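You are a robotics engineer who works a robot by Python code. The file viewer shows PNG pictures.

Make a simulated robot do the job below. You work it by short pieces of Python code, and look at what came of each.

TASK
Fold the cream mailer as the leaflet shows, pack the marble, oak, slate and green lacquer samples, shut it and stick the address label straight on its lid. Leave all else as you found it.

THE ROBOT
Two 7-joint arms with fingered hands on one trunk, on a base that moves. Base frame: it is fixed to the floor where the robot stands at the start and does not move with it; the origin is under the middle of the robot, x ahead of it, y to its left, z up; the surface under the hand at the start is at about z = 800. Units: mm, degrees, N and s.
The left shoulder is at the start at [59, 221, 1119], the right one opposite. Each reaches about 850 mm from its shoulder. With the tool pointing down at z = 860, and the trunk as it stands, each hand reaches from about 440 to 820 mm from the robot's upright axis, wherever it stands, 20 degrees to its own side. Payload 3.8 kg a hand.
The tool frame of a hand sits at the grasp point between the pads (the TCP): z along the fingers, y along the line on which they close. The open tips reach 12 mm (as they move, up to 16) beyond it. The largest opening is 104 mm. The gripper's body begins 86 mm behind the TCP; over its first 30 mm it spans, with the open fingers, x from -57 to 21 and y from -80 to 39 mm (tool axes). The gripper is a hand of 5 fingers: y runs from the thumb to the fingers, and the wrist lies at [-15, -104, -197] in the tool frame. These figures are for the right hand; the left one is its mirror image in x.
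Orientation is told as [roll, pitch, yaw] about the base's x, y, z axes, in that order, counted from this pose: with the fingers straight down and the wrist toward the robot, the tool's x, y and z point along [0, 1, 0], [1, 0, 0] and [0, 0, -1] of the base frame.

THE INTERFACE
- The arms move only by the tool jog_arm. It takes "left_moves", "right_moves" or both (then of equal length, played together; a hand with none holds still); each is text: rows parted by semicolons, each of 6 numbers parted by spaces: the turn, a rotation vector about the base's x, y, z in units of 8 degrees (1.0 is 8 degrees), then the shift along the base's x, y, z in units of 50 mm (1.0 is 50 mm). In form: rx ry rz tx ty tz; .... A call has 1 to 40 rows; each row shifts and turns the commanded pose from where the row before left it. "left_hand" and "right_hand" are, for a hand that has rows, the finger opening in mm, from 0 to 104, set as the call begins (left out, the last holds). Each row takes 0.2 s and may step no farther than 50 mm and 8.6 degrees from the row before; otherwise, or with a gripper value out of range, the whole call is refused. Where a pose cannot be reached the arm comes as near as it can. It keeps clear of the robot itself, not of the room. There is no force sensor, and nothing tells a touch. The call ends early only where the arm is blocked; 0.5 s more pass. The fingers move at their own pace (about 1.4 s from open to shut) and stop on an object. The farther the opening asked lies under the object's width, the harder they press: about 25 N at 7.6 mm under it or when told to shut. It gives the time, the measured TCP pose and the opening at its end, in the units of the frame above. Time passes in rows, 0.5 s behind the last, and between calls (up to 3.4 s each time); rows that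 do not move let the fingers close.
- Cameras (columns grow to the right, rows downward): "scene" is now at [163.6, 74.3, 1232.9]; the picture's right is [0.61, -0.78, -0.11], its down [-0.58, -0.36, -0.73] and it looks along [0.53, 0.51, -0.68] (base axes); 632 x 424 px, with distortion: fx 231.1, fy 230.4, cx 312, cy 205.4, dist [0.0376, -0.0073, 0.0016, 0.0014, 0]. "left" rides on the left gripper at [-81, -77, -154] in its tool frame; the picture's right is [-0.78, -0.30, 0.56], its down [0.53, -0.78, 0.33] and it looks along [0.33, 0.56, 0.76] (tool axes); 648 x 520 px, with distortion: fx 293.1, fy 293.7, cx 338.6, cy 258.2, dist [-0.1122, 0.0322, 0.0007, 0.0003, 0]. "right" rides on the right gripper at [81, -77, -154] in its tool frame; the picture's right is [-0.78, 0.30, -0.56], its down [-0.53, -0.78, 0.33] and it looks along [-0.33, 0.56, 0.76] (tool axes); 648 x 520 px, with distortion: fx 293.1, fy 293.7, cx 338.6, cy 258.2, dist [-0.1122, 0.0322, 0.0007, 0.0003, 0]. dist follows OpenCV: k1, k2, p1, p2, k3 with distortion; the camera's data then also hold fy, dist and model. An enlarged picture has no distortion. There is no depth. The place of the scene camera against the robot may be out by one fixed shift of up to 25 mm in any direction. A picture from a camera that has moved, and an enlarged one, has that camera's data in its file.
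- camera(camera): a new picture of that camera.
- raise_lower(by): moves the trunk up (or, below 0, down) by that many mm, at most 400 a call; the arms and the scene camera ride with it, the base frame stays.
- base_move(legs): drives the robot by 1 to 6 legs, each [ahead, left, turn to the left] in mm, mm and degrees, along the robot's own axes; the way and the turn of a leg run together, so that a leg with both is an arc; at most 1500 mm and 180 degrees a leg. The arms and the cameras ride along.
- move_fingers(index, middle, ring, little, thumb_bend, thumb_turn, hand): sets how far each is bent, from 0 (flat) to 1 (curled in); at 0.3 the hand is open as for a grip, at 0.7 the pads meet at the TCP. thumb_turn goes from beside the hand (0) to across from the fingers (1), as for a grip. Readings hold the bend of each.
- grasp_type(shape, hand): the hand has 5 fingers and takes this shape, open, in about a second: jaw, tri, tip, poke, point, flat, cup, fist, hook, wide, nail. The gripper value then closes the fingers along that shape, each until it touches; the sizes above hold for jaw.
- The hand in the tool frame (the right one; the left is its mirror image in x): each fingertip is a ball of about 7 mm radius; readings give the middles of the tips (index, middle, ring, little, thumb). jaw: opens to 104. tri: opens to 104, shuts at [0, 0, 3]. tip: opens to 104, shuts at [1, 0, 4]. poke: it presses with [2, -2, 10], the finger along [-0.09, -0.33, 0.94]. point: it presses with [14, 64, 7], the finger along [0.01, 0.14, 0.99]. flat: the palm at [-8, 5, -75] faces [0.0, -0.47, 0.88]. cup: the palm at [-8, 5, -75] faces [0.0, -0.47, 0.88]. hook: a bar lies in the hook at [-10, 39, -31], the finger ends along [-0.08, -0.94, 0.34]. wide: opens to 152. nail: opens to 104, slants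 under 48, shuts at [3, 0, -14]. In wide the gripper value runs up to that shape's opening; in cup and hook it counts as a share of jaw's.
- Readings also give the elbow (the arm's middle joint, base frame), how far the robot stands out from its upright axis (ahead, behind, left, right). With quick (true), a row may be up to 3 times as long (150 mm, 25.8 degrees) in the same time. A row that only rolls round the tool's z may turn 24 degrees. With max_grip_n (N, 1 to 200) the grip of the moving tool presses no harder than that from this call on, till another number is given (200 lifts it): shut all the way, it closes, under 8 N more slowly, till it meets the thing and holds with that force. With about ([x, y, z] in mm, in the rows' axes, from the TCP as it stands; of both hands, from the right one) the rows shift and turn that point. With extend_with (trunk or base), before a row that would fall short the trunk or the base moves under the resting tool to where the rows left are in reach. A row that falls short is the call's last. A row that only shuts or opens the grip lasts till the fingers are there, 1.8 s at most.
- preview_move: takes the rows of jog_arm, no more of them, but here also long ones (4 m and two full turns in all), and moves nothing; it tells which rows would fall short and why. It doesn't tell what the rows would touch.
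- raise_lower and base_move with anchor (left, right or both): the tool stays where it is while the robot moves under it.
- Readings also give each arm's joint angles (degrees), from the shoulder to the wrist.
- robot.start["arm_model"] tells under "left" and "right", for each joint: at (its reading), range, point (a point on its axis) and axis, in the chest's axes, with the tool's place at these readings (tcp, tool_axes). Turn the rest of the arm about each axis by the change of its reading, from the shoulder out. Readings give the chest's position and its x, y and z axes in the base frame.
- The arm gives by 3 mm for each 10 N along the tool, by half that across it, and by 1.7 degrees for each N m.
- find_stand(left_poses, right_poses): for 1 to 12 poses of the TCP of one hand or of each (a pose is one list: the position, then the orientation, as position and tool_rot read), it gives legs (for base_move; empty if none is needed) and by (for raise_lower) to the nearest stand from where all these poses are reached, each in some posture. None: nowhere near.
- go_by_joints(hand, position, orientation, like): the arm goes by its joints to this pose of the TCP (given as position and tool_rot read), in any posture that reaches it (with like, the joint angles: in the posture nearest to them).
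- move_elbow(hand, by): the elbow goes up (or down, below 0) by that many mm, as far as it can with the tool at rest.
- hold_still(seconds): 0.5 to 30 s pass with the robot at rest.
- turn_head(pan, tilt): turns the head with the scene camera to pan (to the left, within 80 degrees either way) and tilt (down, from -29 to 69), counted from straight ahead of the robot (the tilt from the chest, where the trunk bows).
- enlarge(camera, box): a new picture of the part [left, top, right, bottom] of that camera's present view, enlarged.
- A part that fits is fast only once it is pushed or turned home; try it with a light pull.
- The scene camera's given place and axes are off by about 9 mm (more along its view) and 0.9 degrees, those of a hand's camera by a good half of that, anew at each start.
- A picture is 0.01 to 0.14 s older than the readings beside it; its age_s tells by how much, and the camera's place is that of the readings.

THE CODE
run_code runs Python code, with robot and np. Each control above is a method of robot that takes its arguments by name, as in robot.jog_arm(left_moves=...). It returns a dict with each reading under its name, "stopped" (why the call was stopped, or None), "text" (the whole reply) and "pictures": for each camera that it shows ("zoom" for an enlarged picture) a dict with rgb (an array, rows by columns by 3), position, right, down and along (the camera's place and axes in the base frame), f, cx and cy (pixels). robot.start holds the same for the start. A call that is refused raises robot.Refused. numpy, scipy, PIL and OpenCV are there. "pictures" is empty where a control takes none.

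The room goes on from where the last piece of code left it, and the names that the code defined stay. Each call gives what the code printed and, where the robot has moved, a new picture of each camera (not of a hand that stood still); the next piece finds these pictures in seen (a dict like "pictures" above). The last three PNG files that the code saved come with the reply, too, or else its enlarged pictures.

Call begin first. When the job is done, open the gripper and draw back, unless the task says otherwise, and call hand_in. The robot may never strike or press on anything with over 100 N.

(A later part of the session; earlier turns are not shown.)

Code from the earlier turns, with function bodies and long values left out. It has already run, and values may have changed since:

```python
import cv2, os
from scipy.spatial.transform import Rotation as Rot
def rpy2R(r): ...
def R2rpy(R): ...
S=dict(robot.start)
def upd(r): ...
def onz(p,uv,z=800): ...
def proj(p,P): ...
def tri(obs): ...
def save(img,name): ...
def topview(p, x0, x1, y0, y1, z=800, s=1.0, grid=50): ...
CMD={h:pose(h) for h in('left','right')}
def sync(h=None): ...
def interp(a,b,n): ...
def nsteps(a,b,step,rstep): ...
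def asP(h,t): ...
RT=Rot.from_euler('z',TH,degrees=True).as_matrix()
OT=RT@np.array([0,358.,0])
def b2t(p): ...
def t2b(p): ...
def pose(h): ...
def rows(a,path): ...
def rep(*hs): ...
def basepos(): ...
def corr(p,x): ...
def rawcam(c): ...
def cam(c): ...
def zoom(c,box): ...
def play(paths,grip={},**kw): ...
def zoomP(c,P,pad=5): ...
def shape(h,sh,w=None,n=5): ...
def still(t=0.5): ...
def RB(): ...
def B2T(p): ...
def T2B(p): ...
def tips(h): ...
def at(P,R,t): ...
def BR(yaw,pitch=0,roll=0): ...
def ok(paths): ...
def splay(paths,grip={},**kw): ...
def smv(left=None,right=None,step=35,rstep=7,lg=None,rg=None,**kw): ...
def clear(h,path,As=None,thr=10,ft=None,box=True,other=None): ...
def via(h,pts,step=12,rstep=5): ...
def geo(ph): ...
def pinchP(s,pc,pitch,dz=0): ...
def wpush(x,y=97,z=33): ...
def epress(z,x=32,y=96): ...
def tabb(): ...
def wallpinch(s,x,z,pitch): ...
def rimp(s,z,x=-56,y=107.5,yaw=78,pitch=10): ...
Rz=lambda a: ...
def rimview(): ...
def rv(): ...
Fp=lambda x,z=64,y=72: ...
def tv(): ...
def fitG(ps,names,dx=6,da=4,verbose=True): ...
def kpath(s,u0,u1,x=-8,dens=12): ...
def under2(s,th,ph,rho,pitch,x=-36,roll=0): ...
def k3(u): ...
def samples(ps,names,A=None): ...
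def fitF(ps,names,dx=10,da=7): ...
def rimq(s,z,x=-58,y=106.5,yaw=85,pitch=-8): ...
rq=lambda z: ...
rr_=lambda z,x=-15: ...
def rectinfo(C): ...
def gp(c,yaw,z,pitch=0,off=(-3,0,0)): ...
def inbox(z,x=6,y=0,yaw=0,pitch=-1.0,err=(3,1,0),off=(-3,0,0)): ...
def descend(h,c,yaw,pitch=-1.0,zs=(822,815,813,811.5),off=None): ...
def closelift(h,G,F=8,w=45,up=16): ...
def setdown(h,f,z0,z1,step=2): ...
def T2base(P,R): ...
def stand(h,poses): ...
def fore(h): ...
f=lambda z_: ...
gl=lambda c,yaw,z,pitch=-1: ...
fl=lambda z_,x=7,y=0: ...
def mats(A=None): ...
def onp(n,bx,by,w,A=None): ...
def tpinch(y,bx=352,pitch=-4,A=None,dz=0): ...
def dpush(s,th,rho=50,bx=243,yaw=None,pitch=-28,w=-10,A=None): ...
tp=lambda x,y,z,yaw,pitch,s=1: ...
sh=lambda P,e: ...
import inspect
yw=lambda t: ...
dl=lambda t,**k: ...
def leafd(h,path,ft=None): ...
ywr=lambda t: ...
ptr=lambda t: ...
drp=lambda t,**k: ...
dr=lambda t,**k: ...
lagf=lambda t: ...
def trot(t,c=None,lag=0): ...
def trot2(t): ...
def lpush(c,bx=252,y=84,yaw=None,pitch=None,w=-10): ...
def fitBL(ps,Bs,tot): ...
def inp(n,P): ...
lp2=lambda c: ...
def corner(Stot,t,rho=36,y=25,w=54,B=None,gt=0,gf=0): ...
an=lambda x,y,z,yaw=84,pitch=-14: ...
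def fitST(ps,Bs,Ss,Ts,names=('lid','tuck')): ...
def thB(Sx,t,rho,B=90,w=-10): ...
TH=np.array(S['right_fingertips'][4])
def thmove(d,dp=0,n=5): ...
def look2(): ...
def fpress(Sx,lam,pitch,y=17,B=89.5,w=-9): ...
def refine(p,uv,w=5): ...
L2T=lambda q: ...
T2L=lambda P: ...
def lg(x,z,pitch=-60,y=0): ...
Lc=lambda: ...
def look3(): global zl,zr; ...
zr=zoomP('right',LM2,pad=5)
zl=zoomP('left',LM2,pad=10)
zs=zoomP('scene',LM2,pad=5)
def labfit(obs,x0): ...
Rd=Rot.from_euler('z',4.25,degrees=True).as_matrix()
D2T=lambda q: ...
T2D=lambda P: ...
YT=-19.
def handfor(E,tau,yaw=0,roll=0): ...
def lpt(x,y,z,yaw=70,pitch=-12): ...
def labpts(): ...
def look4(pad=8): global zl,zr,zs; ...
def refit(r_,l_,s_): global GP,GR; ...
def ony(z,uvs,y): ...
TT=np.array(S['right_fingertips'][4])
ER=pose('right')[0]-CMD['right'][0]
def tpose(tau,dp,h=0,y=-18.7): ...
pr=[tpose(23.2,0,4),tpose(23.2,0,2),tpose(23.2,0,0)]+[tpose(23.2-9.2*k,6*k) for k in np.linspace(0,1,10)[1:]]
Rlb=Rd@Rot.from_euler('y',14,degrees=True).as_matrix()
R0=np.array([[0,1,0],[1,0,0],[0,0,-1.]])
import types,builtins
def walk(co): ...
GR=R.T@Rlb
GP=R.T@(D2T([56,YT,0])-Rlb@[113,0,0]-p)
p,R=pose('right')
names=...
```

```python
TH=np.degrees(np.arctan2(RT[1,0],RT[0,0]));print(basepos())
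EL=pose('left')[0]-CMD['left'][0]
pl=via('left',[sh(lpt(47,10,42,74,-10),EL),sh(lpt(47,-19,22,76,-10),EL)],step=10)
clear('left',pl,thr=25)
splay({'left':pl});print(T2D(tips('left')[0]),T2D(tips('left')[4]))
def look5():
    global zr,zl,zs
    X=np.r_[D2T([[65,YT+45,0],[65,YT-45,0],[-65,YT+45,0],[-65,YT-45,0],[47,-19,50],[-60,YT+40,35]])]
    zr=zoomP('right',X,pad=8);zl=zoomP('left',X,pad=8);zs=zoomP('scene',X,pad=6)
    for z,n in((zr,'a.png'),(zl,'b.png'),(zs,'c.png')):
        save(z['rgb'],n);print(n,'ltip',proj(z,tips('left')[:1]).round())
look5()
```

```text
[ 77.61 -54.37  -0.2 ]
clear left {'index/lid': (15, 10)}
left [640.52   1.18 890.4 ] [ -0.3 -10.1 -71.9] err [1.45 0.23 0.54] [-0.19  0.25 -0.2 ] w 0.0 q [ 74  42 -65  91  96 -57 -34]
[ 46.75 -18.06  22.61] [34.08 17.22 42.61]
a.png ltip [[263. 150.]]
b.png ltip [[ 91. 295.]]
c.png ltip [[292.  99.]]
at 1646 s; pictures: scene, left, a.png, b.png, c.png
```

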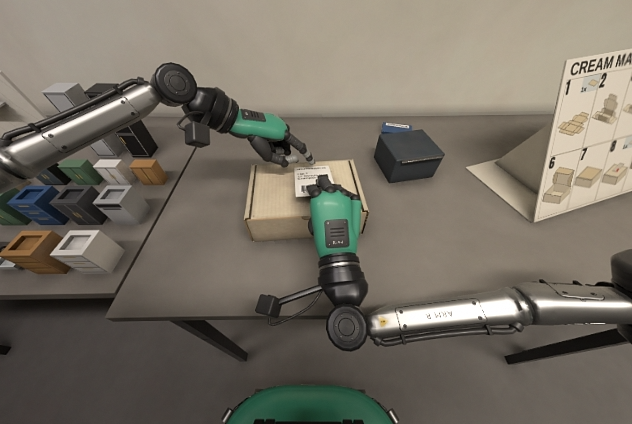

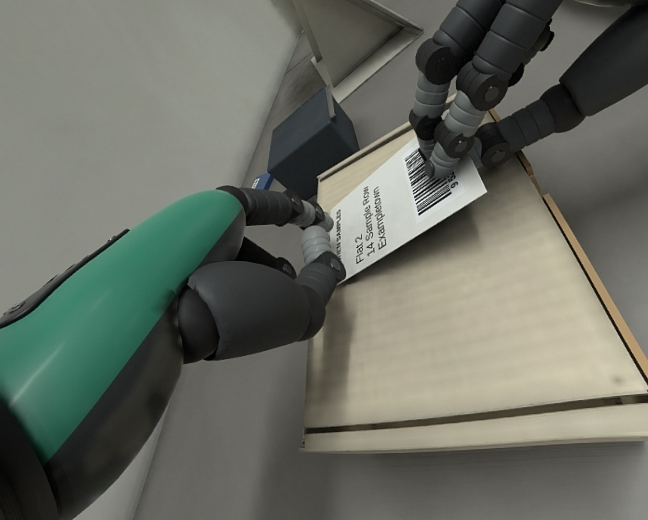

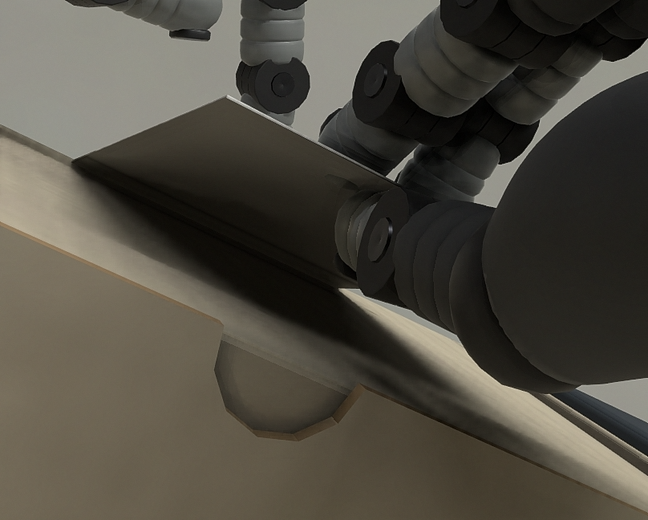

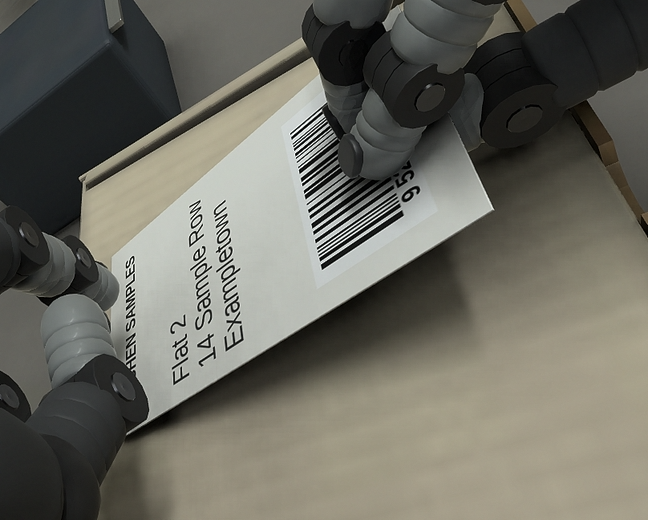

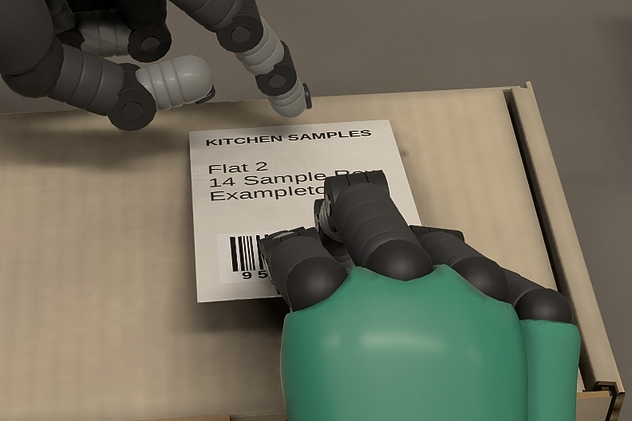

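```python
P,e=tri([(zs,(289,100)),(zl,(98,288))]);print(T2D(P),e)
p,R=CMD['left']
splay({'left':interp(CMD['left'],(p+[0,0,-8],R),4)+interp((p+[0,0,-8],R),(p+[0,0,-12.5],R),5)})
print(T2D(tips('left')[0]),S['left_fingertips'][0]);rep('right');look5()
```

```text
[ 42.51 -16.46  25.31] [0.3892015448679158, 0.3892015448678154]
left [640.21   1.82 878.  ] [ -0.3 -10.1 -71.9] err [1.14 0.86 0.64] [-0.19  0.25 -0.2 ] w 0.0 q [ 73  42 -65  91  96 -56 -35]
[ 46.48 -17.4   10.21] [-14.0, 63.0, -0.4]
right [559.01 -68.66 903.8 ] [  9.5 -67.   -1.9] err [ 3.22  4.18 -1.49] [-0.11 -0.14  0.13] w 0.0 q [  65   37 -105  122  -58  -91  106]
a.png ltip [[235. 195.]]
b.png ltip [[122. 322.]]
c.png ltip [[291. 130.]]
at 1648 s; pictures: scene, left, a.png, b.png, c.png
```

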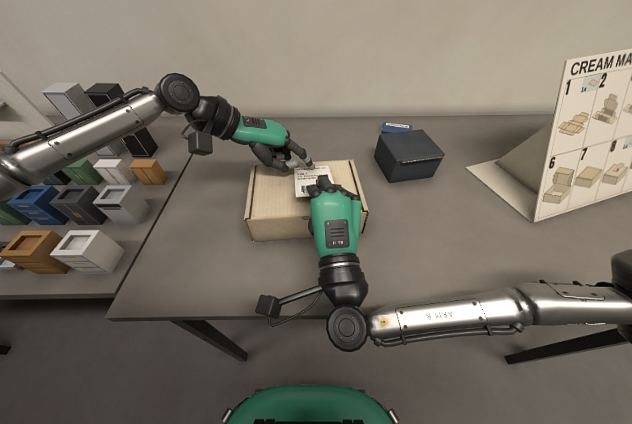

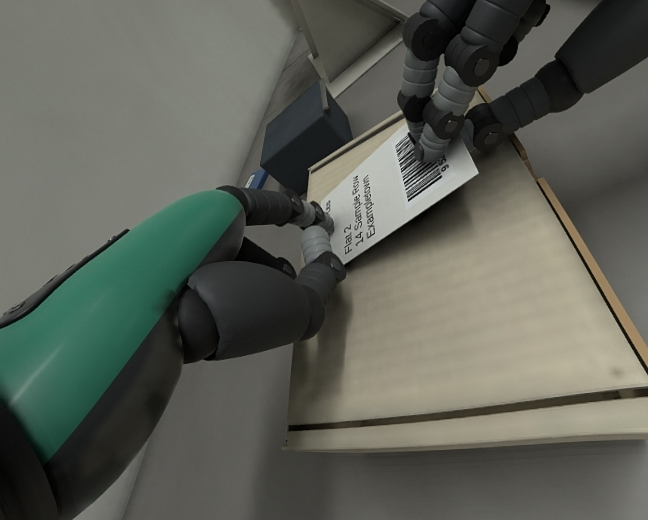

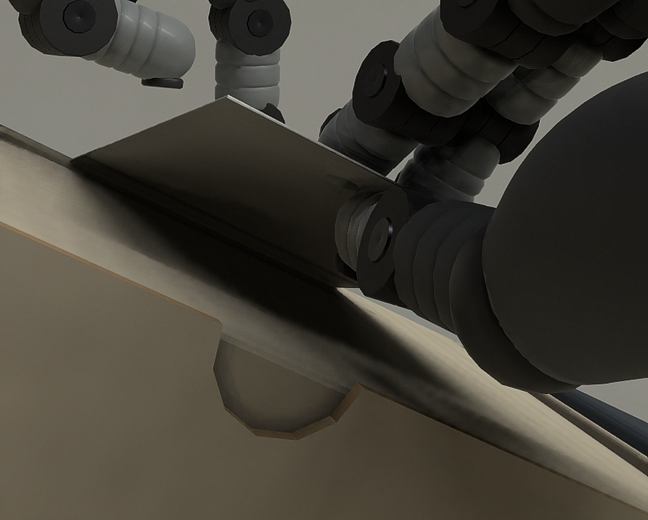

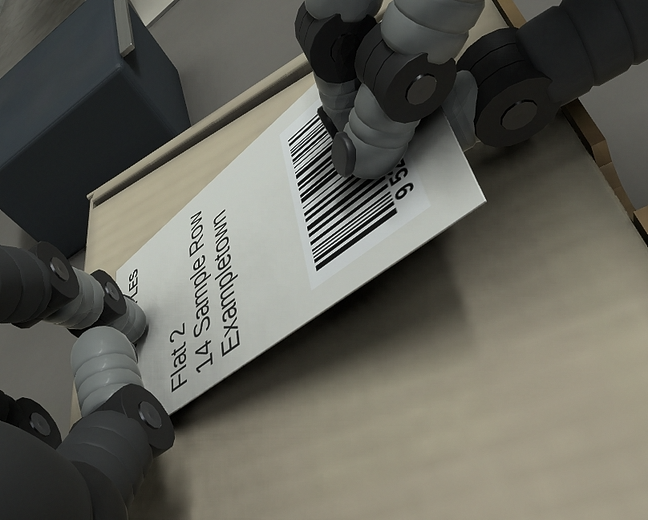

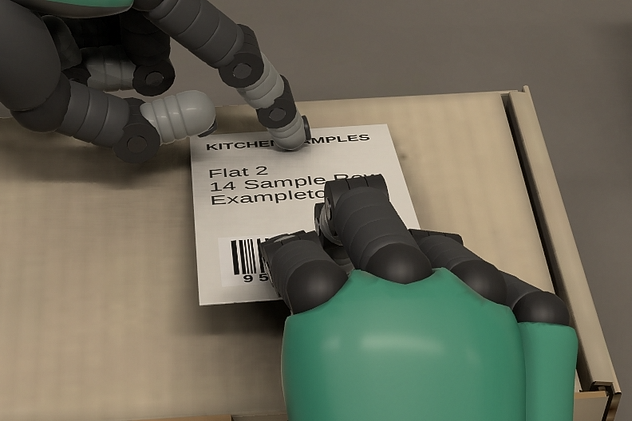

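```python
p,R=CMD['left']
splay({'left':interp(CMD['left'],(p+[0,0,-2.6],R),4)})
print(T2D(tips('left')[0]),S['left_fingertips'][0])
upd(robot.move_fingers(index=0.58,middle=0.58,hand='right'));rep()
print(T2D(tips('right')[[0,1,4]]));look5()
```

```text
left [640.18  -1.13 875.8 ] [ -0.3 -10.2 -71.8] err [ 1.11 -2.08  1.04] [-0.28  0.22 -0.1 ] w 95.8 q [ 73  42 -65  90  95 -55 -35]
[ 47.22 -21.34   8.74] [-13.4, 64.3, -0.8]
left [640.11  -1.32 876.1 ] [ -0.3 -10.3 -71.8] err [ 1.04 -2.27  1.34] [-0.38  0.19 -0.1 ] w 95.8 q [ 73  42 -65  90  96 -55 -35]
right [558.88 -68.72 903.7 ] [  9.5 -67.   -1.9] err [ 3.09  4.12 -1.59] [-0.11 -0.14  0.13] w 3.6 q [  65   37 -105  122  -58  -91  106]
[[-34.76  -9.3   30.4 ]
 [-33.5  -25.72  32.38]
 [-40.06 -18.81  15.58]]
a.png ltip [[246. 206.]]
b.png ltip [[127. 316.]]
c.png ltip [[299. 132.]]
at 1651 s; pictures: scene, right, left, a.png, b.png, c.png
```

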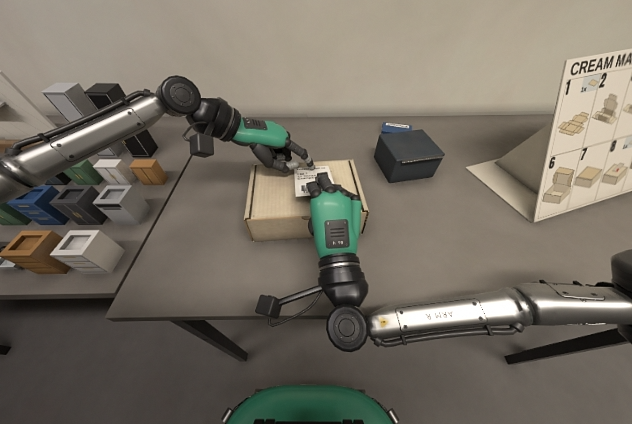

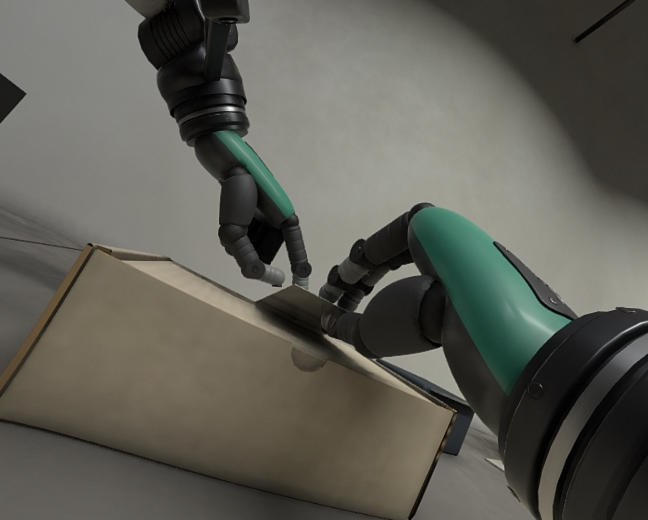

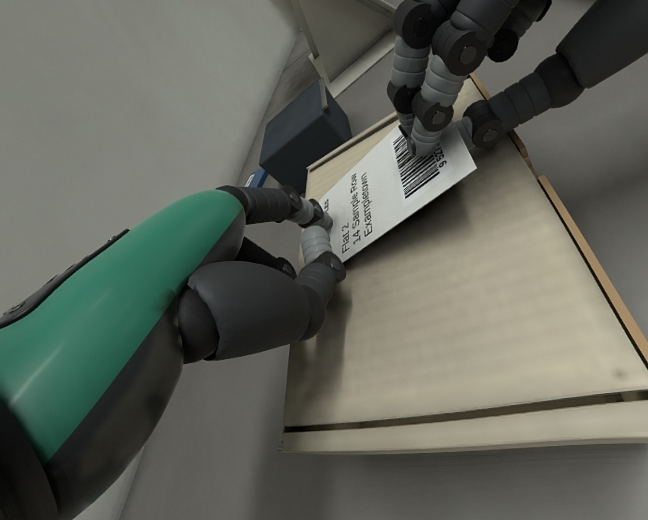

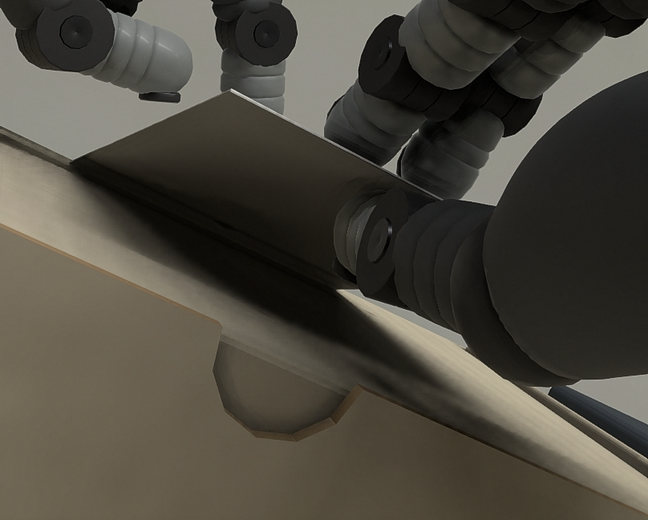

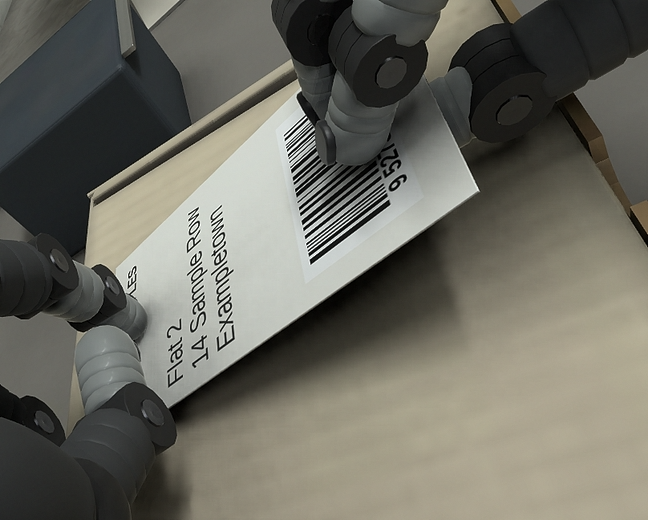

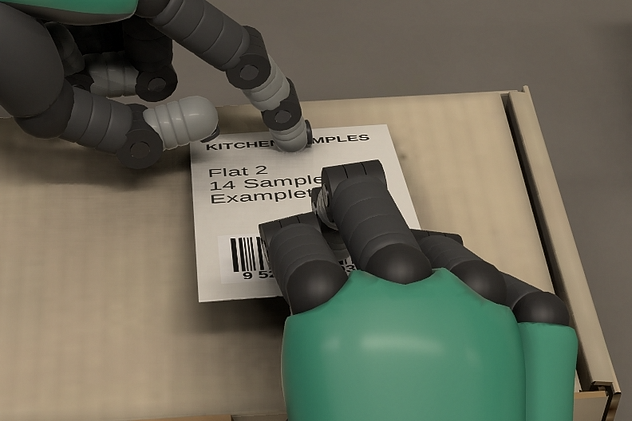

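```python
upd(robot.move_fingers(index=0.45,middle=0.45,hand='right'))
p,R=CMD['right'];pL,RL=CMD['left']
splay({'right':interp(CMD['right'],(p+Rd@[-8,0,0],R),6),'left':interp(CMD['left'],(pL+[0,0,-0.7],RL),6)})
print(T2D(tips('right')[[0,1,4]]),T2D(tips('left')[0]));look5()
```

```text
right [550.28 -70.18 903.9 ] [  9.5 -66.9  -1.9] err [ 2.47  3.25 -1.39] [-0.1  -0.04  0.13] w 18.7 q [  65   37 -105  123  -58  -92  106]
left [640.05   0.39 874.8 ] [ -0.3 -10.4 -71.8] err [ 0.98 -0.56  0.74] [-0.47  0.16 -0.1 ] w 95.8 q [ 73  42 -65  90  96 -55 -35]
[[-35.91 -16.27  45.6 ]
 [-34.93 -29.67  47.18]
 [-49.83 -19.15  15.38]] [ 46.74 -18.     6.31]
a.png ltip [[234. 217.]]
b.png ltip [[130. 328.]]
c.png ltip [[293. 138.]]
at 1654 s; pictures: scene, right, a.png, b.png, c.png
```

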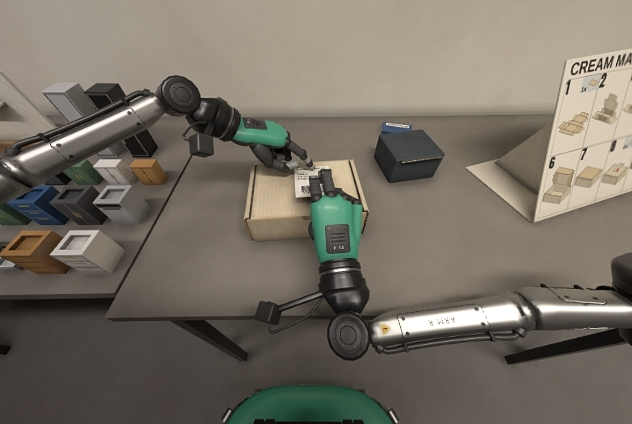

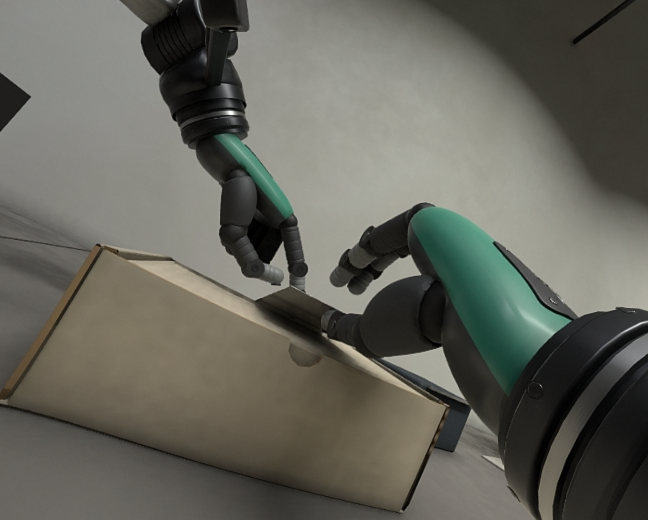

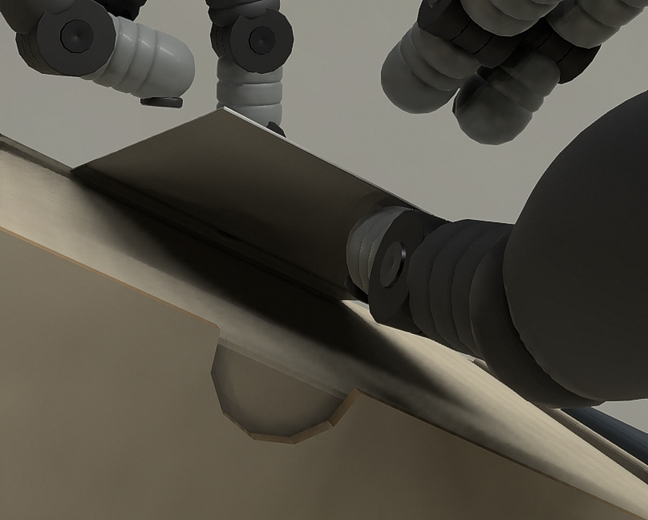

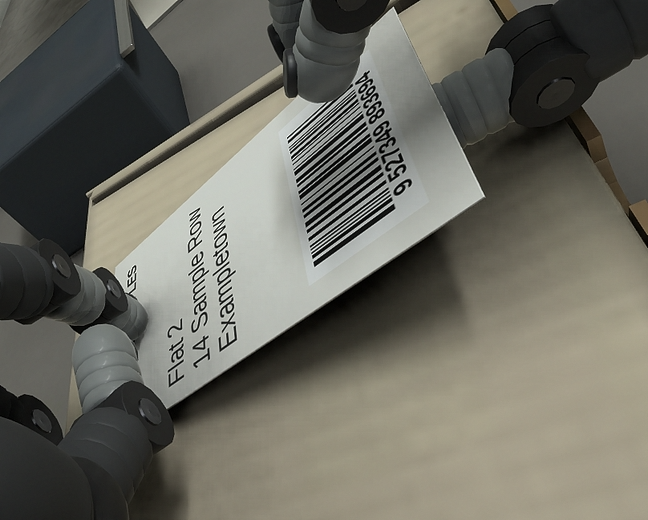

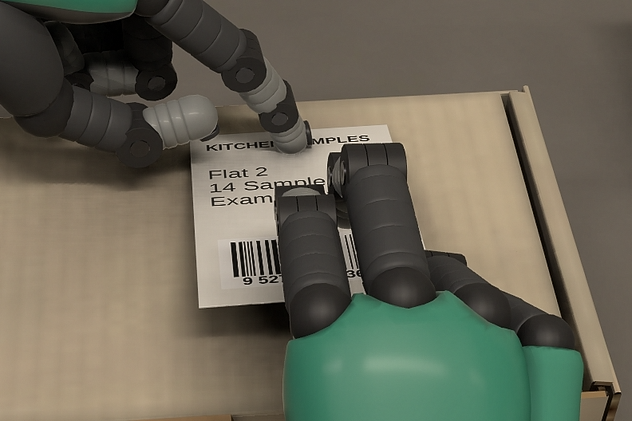

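```python
p,R=CMD['right'];pL,RL=CMD['left']
splay({'right':interp(CMD['right'],(p+Rd@[-18,0,0],R),14),'left':interp(CMD['left'],(pL+[0,0,-2],RL),14)})
print(T2D(tips('right')[[0,1,4]]),T2D(tips('left')[0]));look5()
```

```text
right [532.26 -72.72 905.2 ] [  9.4 -67.   -1.9] err [ 2.4   2.04 -0.09] [-0.15 -0.13  0.04] w 27.2 q [  63   38 -106  126  -60  -94  104]
left [640.02   0.93 872.3 ] [ -0.3 -10.2 -71.9] err [ 0.95 -0.02  0.24] [-0.28  0.22 -0.2 ] w 0.0 q [ 73  42 -65  90  95 -55 -35]
[[-50.99 -15.    55.82]
 [-48.57 -33.17  59.29]
 [-68.06 -20.65  18.  ]] [ 46.26 -18.4    4.34]
a.png ltip [[240. 230.]]
b.png ltip [[135. 332.]]
c.png ltip [[294. 143.]]
at 1657 s; pictures: scene, right, left, a.png, b.png, c.png
```

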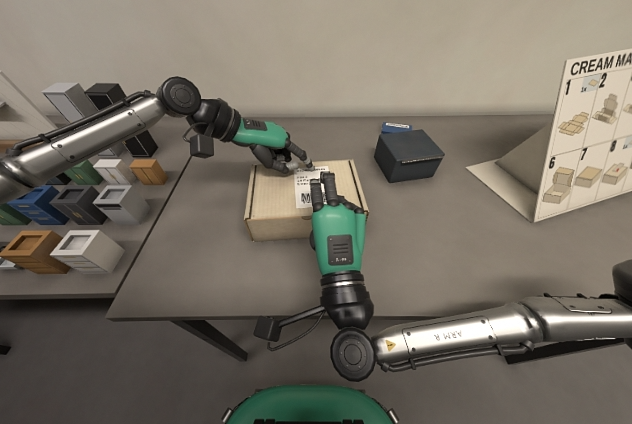

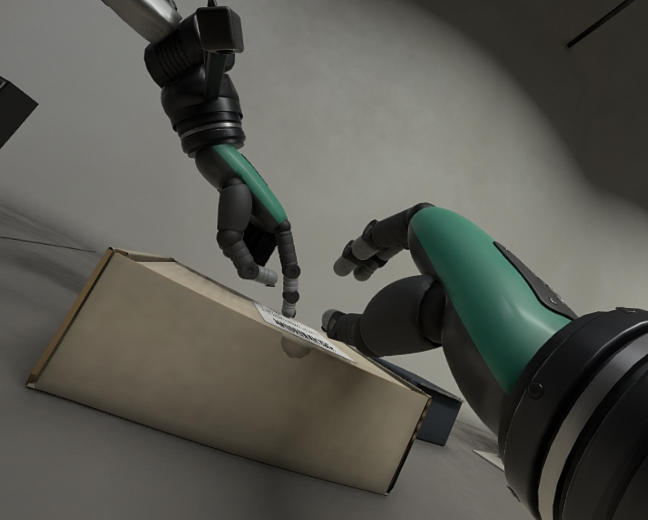

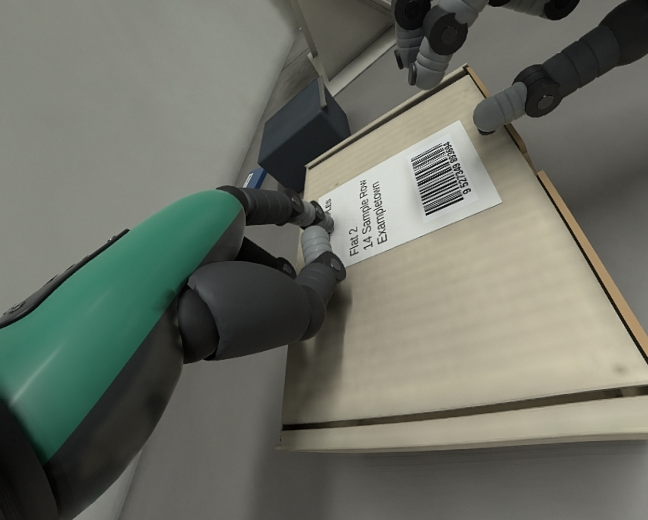

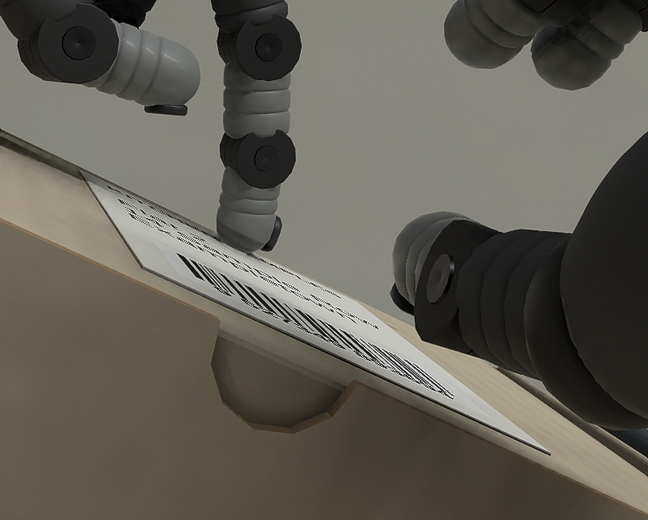

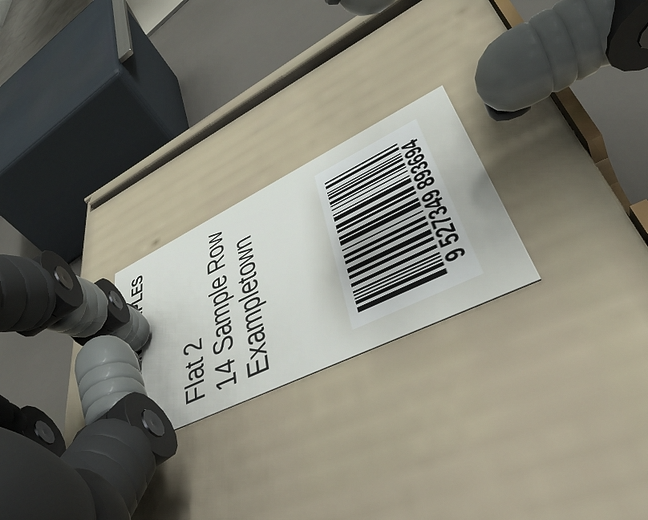

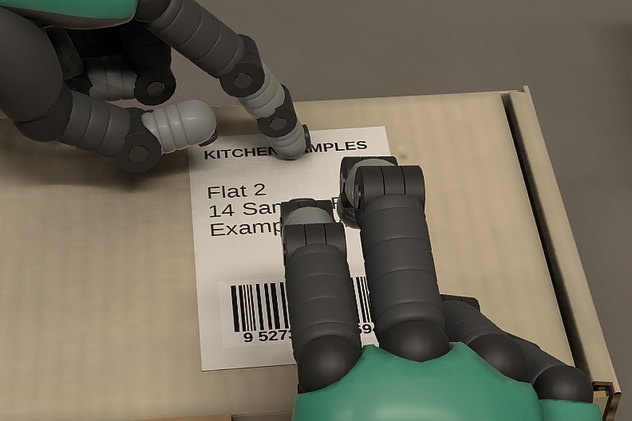

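```python
p,R=CMD['right'];pL,RL=CMD['left']
splay({'left':interp(CMD['left'],(pL+[0,0,8],RL),4)+interp((pL+[0,0,8],RL),(pL+[0,25,45],RL),4)})
pr=via('right',[(p+[0,-5,25],R),(np.array([560,-150,985.]),rpy2R([0,-45,15])),(np.array([585,-215,965.]),rpy2R([0,-25,45]))],step=18)
clear('right',pr,thr=20)
splay({'right':pr})
XL=D2T([[85,120,0],[85,-120,0],[-85,120,0],[-85,-120,0]])
zs=zoomP('scene',XL,pad=2);save(zs['rgb'],'a.png')
zr=zoomP('right',XL,pad=2);save(zr['rgb'],'b.png')
```

```text
left [640.73  25.25 917.1 ] [ -0.3 -10.1 -71.9] err [ 1.66 -0.7   0.04] [-0.19  0.25 -0.2 ] w 0.0 q [ 75  45 -62  92  98 -60 -35]
clear right {}
right hand would fall short: row 7, 8 (row 7: joint 4 at its end (1 is at the shoulder); short by 16.0 mm and 4.0 degrees; another posture of the arm reaches the last pose; with extend_with the robot looks for a place from which the rows are in reach)
right fingertips at the last pose, as now bent (base frame): [[523.0, 361.0, 976.0], [538.0, 352.0, 977.0], [519.0, 284.0, 1019.0], [528.0, 276.0, 1023.0], [510.0, 318.0, 958.0]]
Traceback (most recent call last):
  File "code314", line 6, in <module>
    splay({'right':pr})
    ~~~~~^^^^^^^^^^^^^^
  File "code45", line 8, in splay
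    ok(paths);r=play(paths,grip,**kw);rep(*paths.keys());return r
    ~~^^^^^^^
  File "code45", line 6, in ok
    if 'short' in t: print(t);raise RuntimeError('preview short')
                              ^^^^^^^^^^^^^^^^^^^^^^^^^^^^^^^^^^^
RuntimeError: preview short
at 1659 s; pictures: scene, right, left
```

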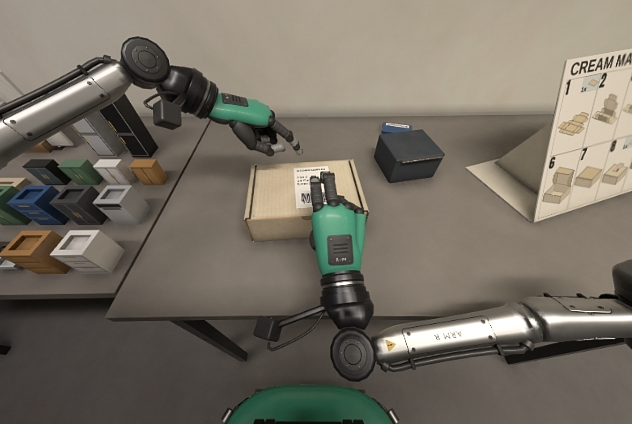

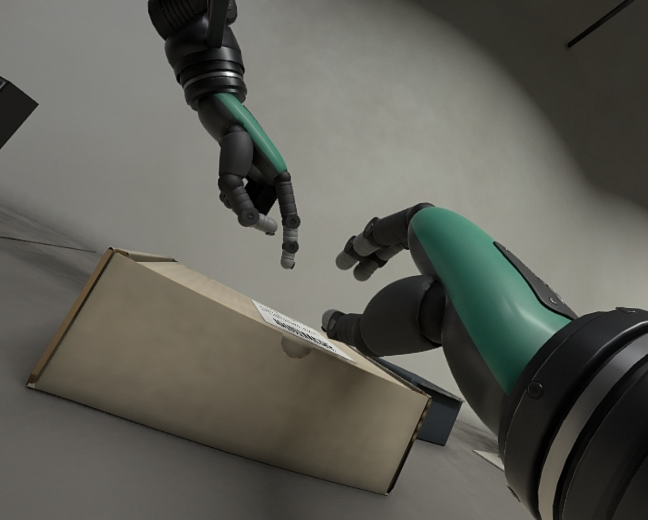

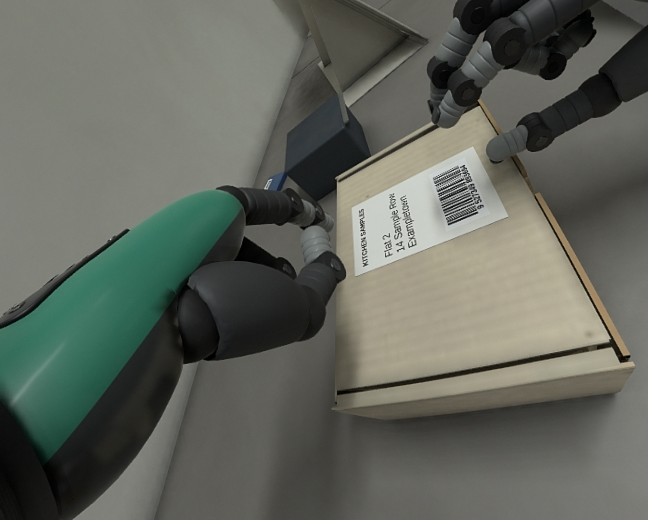

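```python
pr=via('right',[(p+[5,-5,25],R),(np.array([600,-140,965.]),rpy2R([0,-50,10])),(np.array([625,-205,970.]),rpy2R([0,-25,50]))],step=18)
clear('right',pr,thr=20);leafd('right',pr)
splay({'right':pr})
XL=D2T([[85,120,0],[85,-120,0],[-85,120,0],[-85,-120,0]])
zs=zoomP('scene',XL,pad=2);save(zs['rgb'],'a.png')
zr=zoomP('right',XL,pad=2);save(zr['rgb'],'b.png')
```

```text
clear right {}
leaf min 172 17
right [ 627.17 -202.41  969.2 ] [ -0.3 -25.2  50.1] err [ 2.17  2.59 -0.8 ] [-0.02 -0.34 -0.03] w 45.8 q [ 119   70 -116  113  116  -20  -26]
at 1664 s; pictures: scene, right, a.png, b.png
```

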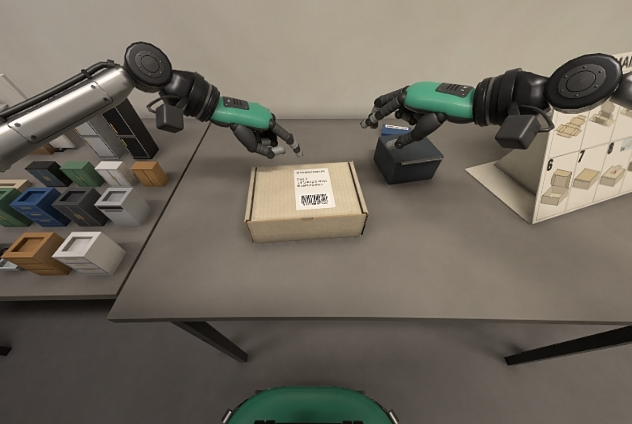

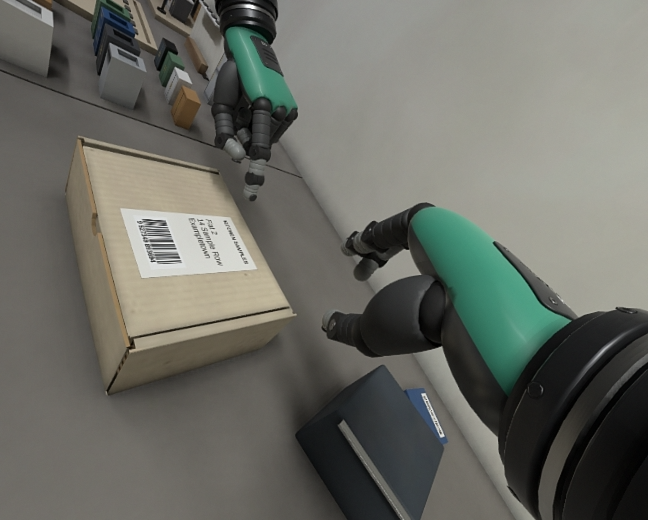

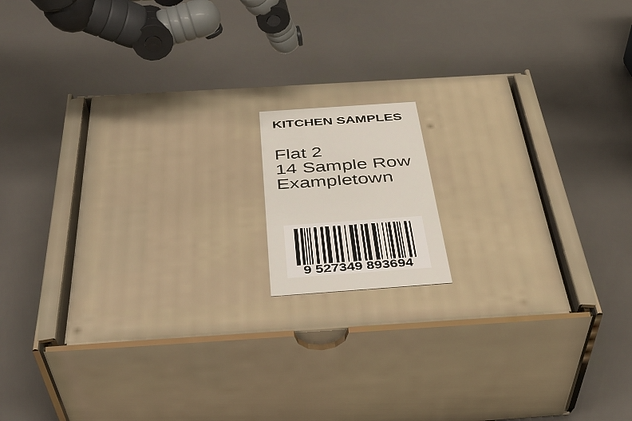

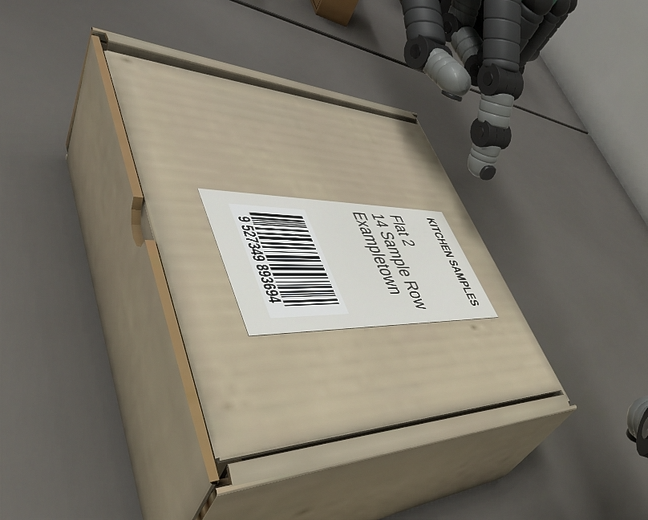

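```python
def labmeas(lidpx,labpx):
    Hm=cv2.getPerspectiveTransform(np.float32(lidpx),np.float32([[75,101],[75,-101],[-75,-101],[-75,101]]))
    Q=cv2.perspectiveTransform(np.float32([labpx]),Hm)[0]
    d1=Q[0]-Q[3]+Q[1]-Q[2];d2=Q[0]-Q[1]+Q[3]-Q[2]
    print(Q,'centre',Q.mean(0),'angles',np.degrees(np.arctan2(d1[1],d1[0])),np.degrees(np.arctan2(-d2[0],d2[1])))
labmeas([(92,97),(507,74),(571,311),(65,344)],[(260,111),(415,102),(453,282),(271,295)])
EL=np.array([1.2,-0.3,0.3])
def dab(x,y,z,hold=3):
    up=sh(lpt(x,y,16,76,-10),EL);dn=sh(lpt(x,y,z,76,-10),EL);mid=sh(lpt(x,y,6,76,-10),EL)
    pth=via('left',[up],step=15)+interp(up,mid,3)+interp(mid,dn,6)+[dn]*hold
    play({'left':pth});print((x,y),'tip',T2D(tips('left')[0]),'err',pose('left')[0]-CMD['left'][0]-EL)
    return up
up=dab(3,-19,0.0)
zr=zoomP('right',XL,pad=2);save(zr['rgb'],'b.png')
play({'left':interp(CMD['left'],up,5)})
```

```text
[[ 57.83  20.51]
 [ 58.03 -53.62]
 [-55.82 -55.86]
 [-56.57  19.13]] centre [  0.87 -17.46] angles 0.9065734 0.36056247
(3, -19) tip [  1.88 -18.96   3.33] err [-0.73 -0.07  1.64]
at 1668 s; pictures: scene, right, left, b.png
```

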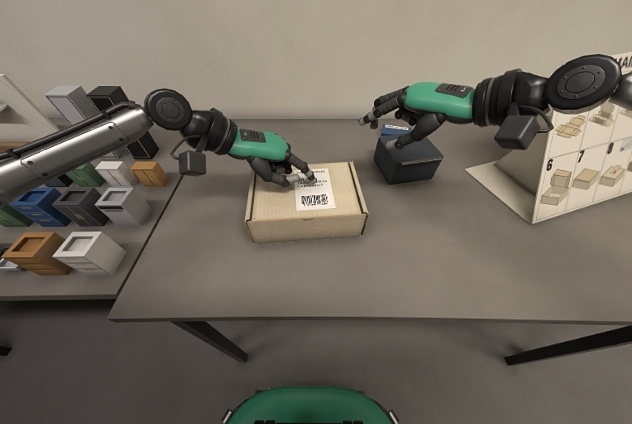

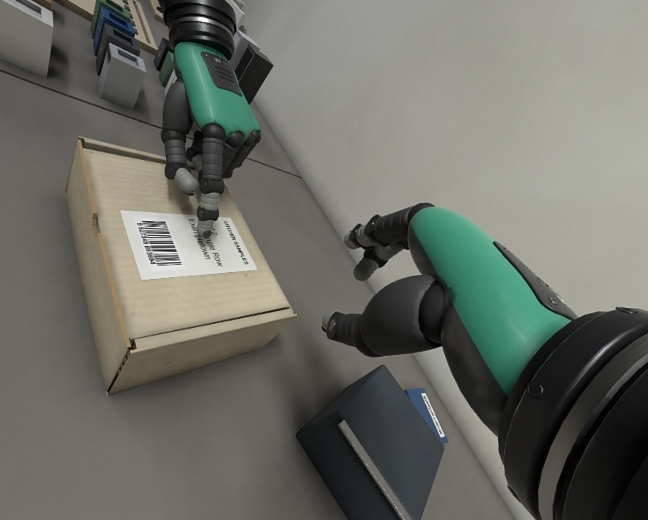

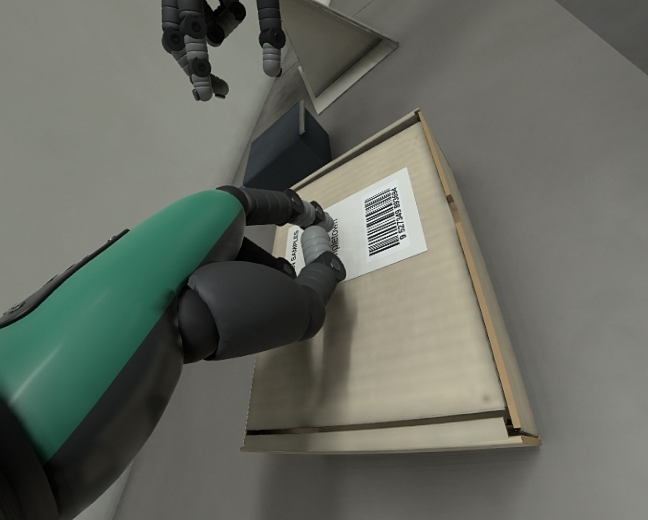

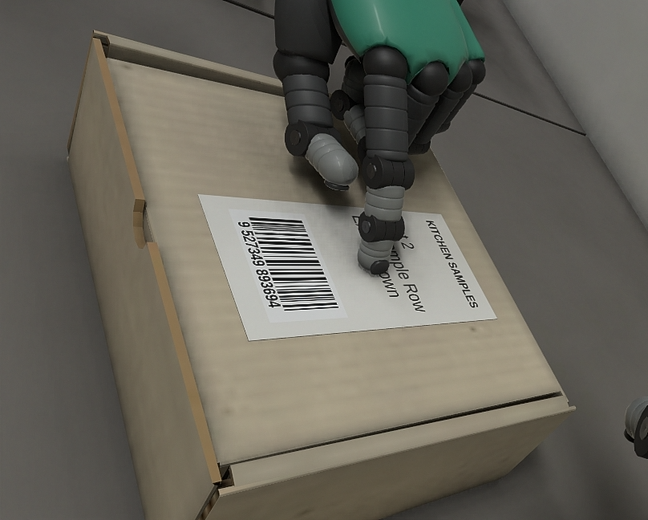

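```python
for x,y,z in((46,8,0.5),(46,-43,0.5),(-40,-43,-2.5),(-40,8,-2.5),(2,-18,-2.0)):
    up=dab(x,y,z,hold=4)
    play({'left':interp(CMD['left'],up,4)})
zr=zoomP('right',XL,pad=2);save(zr['rgb'],'b.png')
```

```text
(46, 8) tip [44.44  8.71  3.58] err [-0.97  0.77  2.14]
(46, -43) tip [ 45.8  -43.42   3.45] err [-0.45 -0.39  1.54]
(-40, -43) tip [-39.49 -43.23   2.11] err [ 0.35 -0.1   3.34]
(-40, 8) tip [-40.53   7.4    0.48] err [-0.04 -0.46  2.34]
(2, -18) tip [  1.96 -18.5    1.39] err [ 0.34 -0.36  2.64]
at 1692 s; pictures: scene, b.png
```

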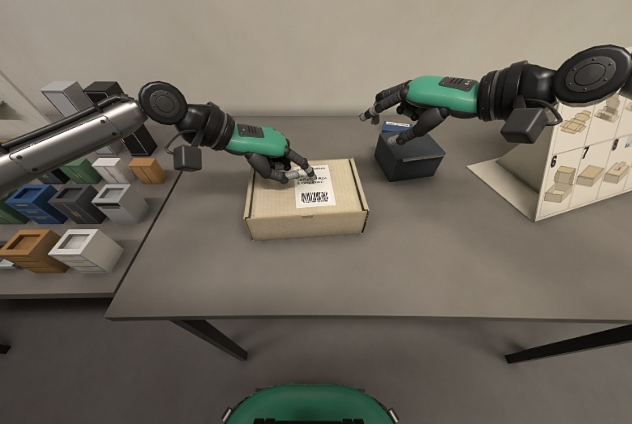

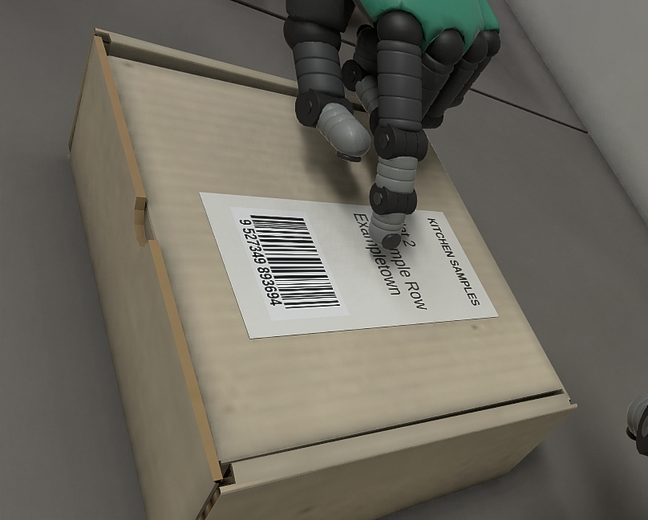

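```python
up=dab(2,-15,1.2,hold=1)
play({'left':interp(CMD['left'],sh(lpt(2,-21,1.2,76,-10),EL),6)});print(T2D(tips('left')[0]),pose('left')[0]-CMD['left'][0]-EL)
p,R=CMD['left']
splay({'left':interp(CMD['left'],(p+[0,0,12],R),4)+interp((p+[0,0,12],R),lpt(20,150,90,72,-20),10)})
zs=zoomP('scene',XL,pad=2);save(zs['rgb'],'a.png')
zr=zoomP('right',XL,pad=2);save(zr['rgb'],'b.png')
zl=zoomP('left',D2T([[85,120,0],[85,-120,0],[-85,120,0],[-85,-120,0],[-85,120,-78],[85,120,-78]]),pad=4);save(zl['rgb'],'c.png')
```

```text
(2, -15) tip [  2.2  -14.64   2.39] err [0.49 0.57 0.74]
[  1.77 -20.97   3.9 ] [-0.52 -0.53  2.24]
left [598.62 164.46 949.  ] [ -0.2 -19.8 -67.8] err [0.75 0.79 1.25] [ 0.11  0.25 -0.12] w 0.4 q [ 61  71 -48 102 122 -57 -53]
at 1699 s; pictures: scene, left, a.png, b.png, c.png
```

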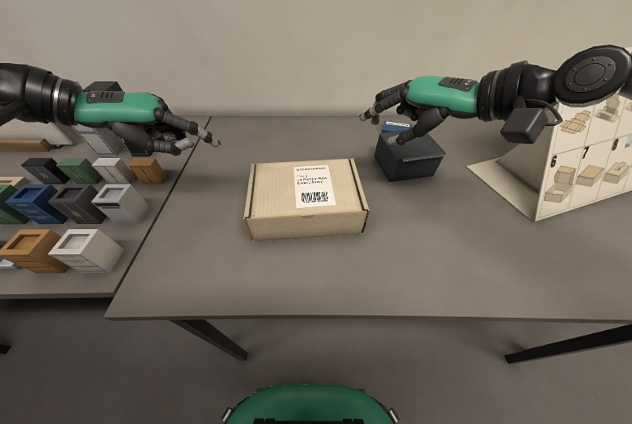

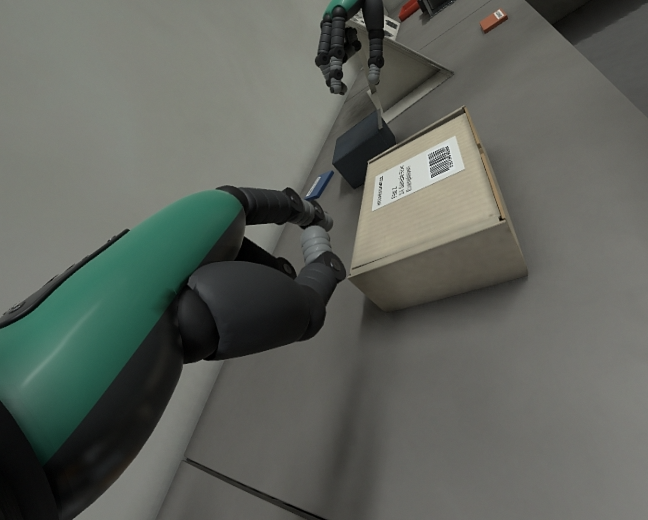

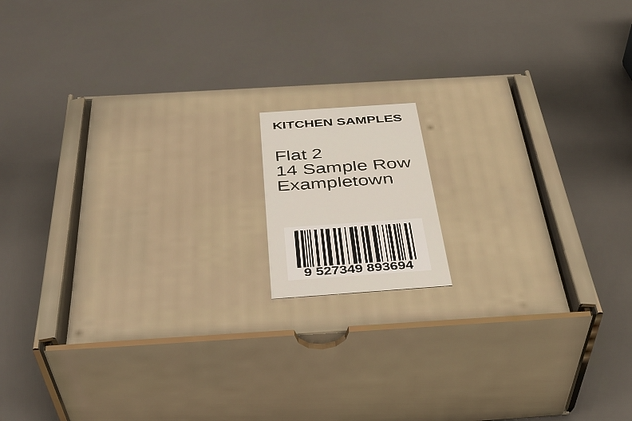

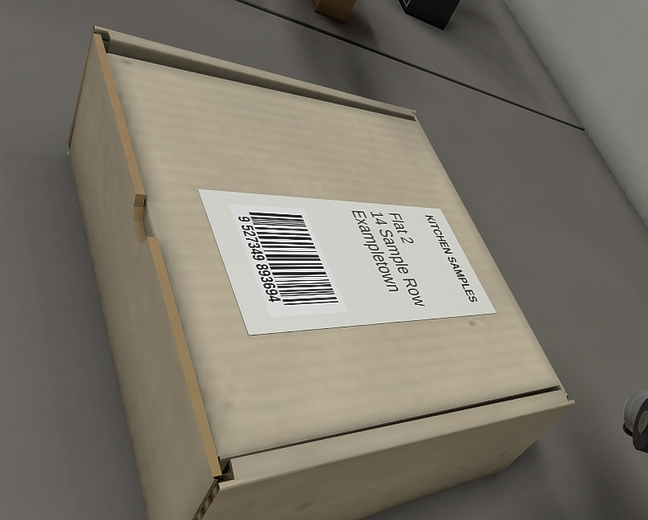

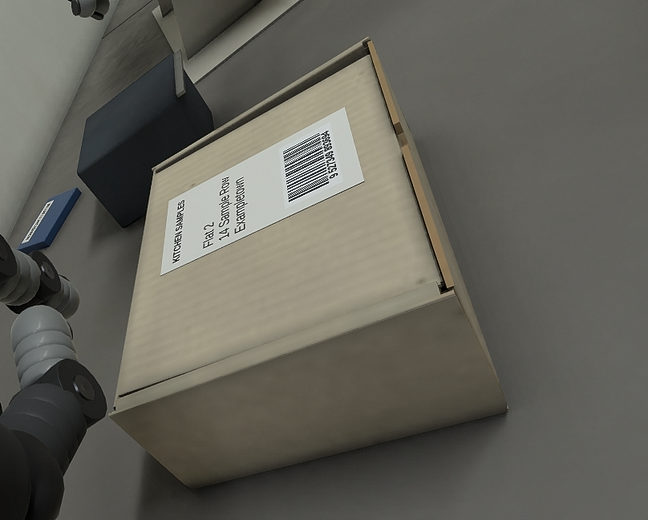

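```python
pl=via('left',[(np.array([590,200,1060.]),rpy2R([0,-15,-40]))],step=25)
pr=via('right',[(np.array([610,-260,1080.]),rpy2R([0,-12,30]))],step=25)
clear('left',pl,thr=40);clear('right',pr,thr=40);leafd('right',pr)
splay({'left':pl});splay({'right':pr})
shape('left','jaw');shape('right','jaw')
play({'left':[CMD['left']]*6,'right':[CMD['right']]*6},{'left':104,'right':104},max_grip_n=200)
still(15);rep()
zs=zoomP('scene',D2T([[85,125,0],[85,-125,0],[-85,125,-80],[-85,-125,-80]]),pad=4);save(zs['rgb'],'a.png')
ps=cam('scene')
im=cv2.resize(ps['rgb'],None,fx=2,fy=2,interpolation=cv2.INTER_CUBIC)
for P in([930,-330,811],[685,-255,876],[710,-365,876],[562,-528,804],[702,-477,1063]):
    uv=proj(ps,np.array([P],float))[0]*2;cv2.circle(im,(int(uv[0]),int(uv[1])),4,(255,0,0),1)
save(im,'b.png')
pL=cam('left');print('terracotta px',proj(pL,np.array([[448,-719,808.]])))
```

```text
clear left {}
clear right {}
leaf min 186 0
left [ 588.54  200.37 1062.7 ] [ -0.2 -14.7 -40.2] err [-1.46  0.37  2.7 ] [ 0.05  0.35 -0.25] w 0.4 q [ 73  80 -43 114 101 -59  -8]
right [ 610.7  -257.32 1079.2 ] [ -0.1 -12.1  30. ] err [ 0.7   2.68 -0.8 ] [-0.03 -0.14 -0.02] w 51.8 q [ 142   70 -115  115   96  -50   16]
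left [ 590.53  198.76 1061.1 ] [ -0.2 -14.9 -40.2] err [ 0.53 -1.24  1.1 ] [-0.08  0.2  -0.25] w 98.7 q [ 73  80 -43 114 101 -59  -8]
right [ 610.83 -257.26 1078.8 ] [ -0.2 -12.1  30.1] err [ 0.83  2.74 -1.2 ] [-0.12 -0.18  0.06] w 97.0 q [ 142   70 -115  115   96  -50   16]
terracotta px [[ 957.54 -250.73]]
at 1722 s; pictures: scene, right, left, a.png, b.png
```

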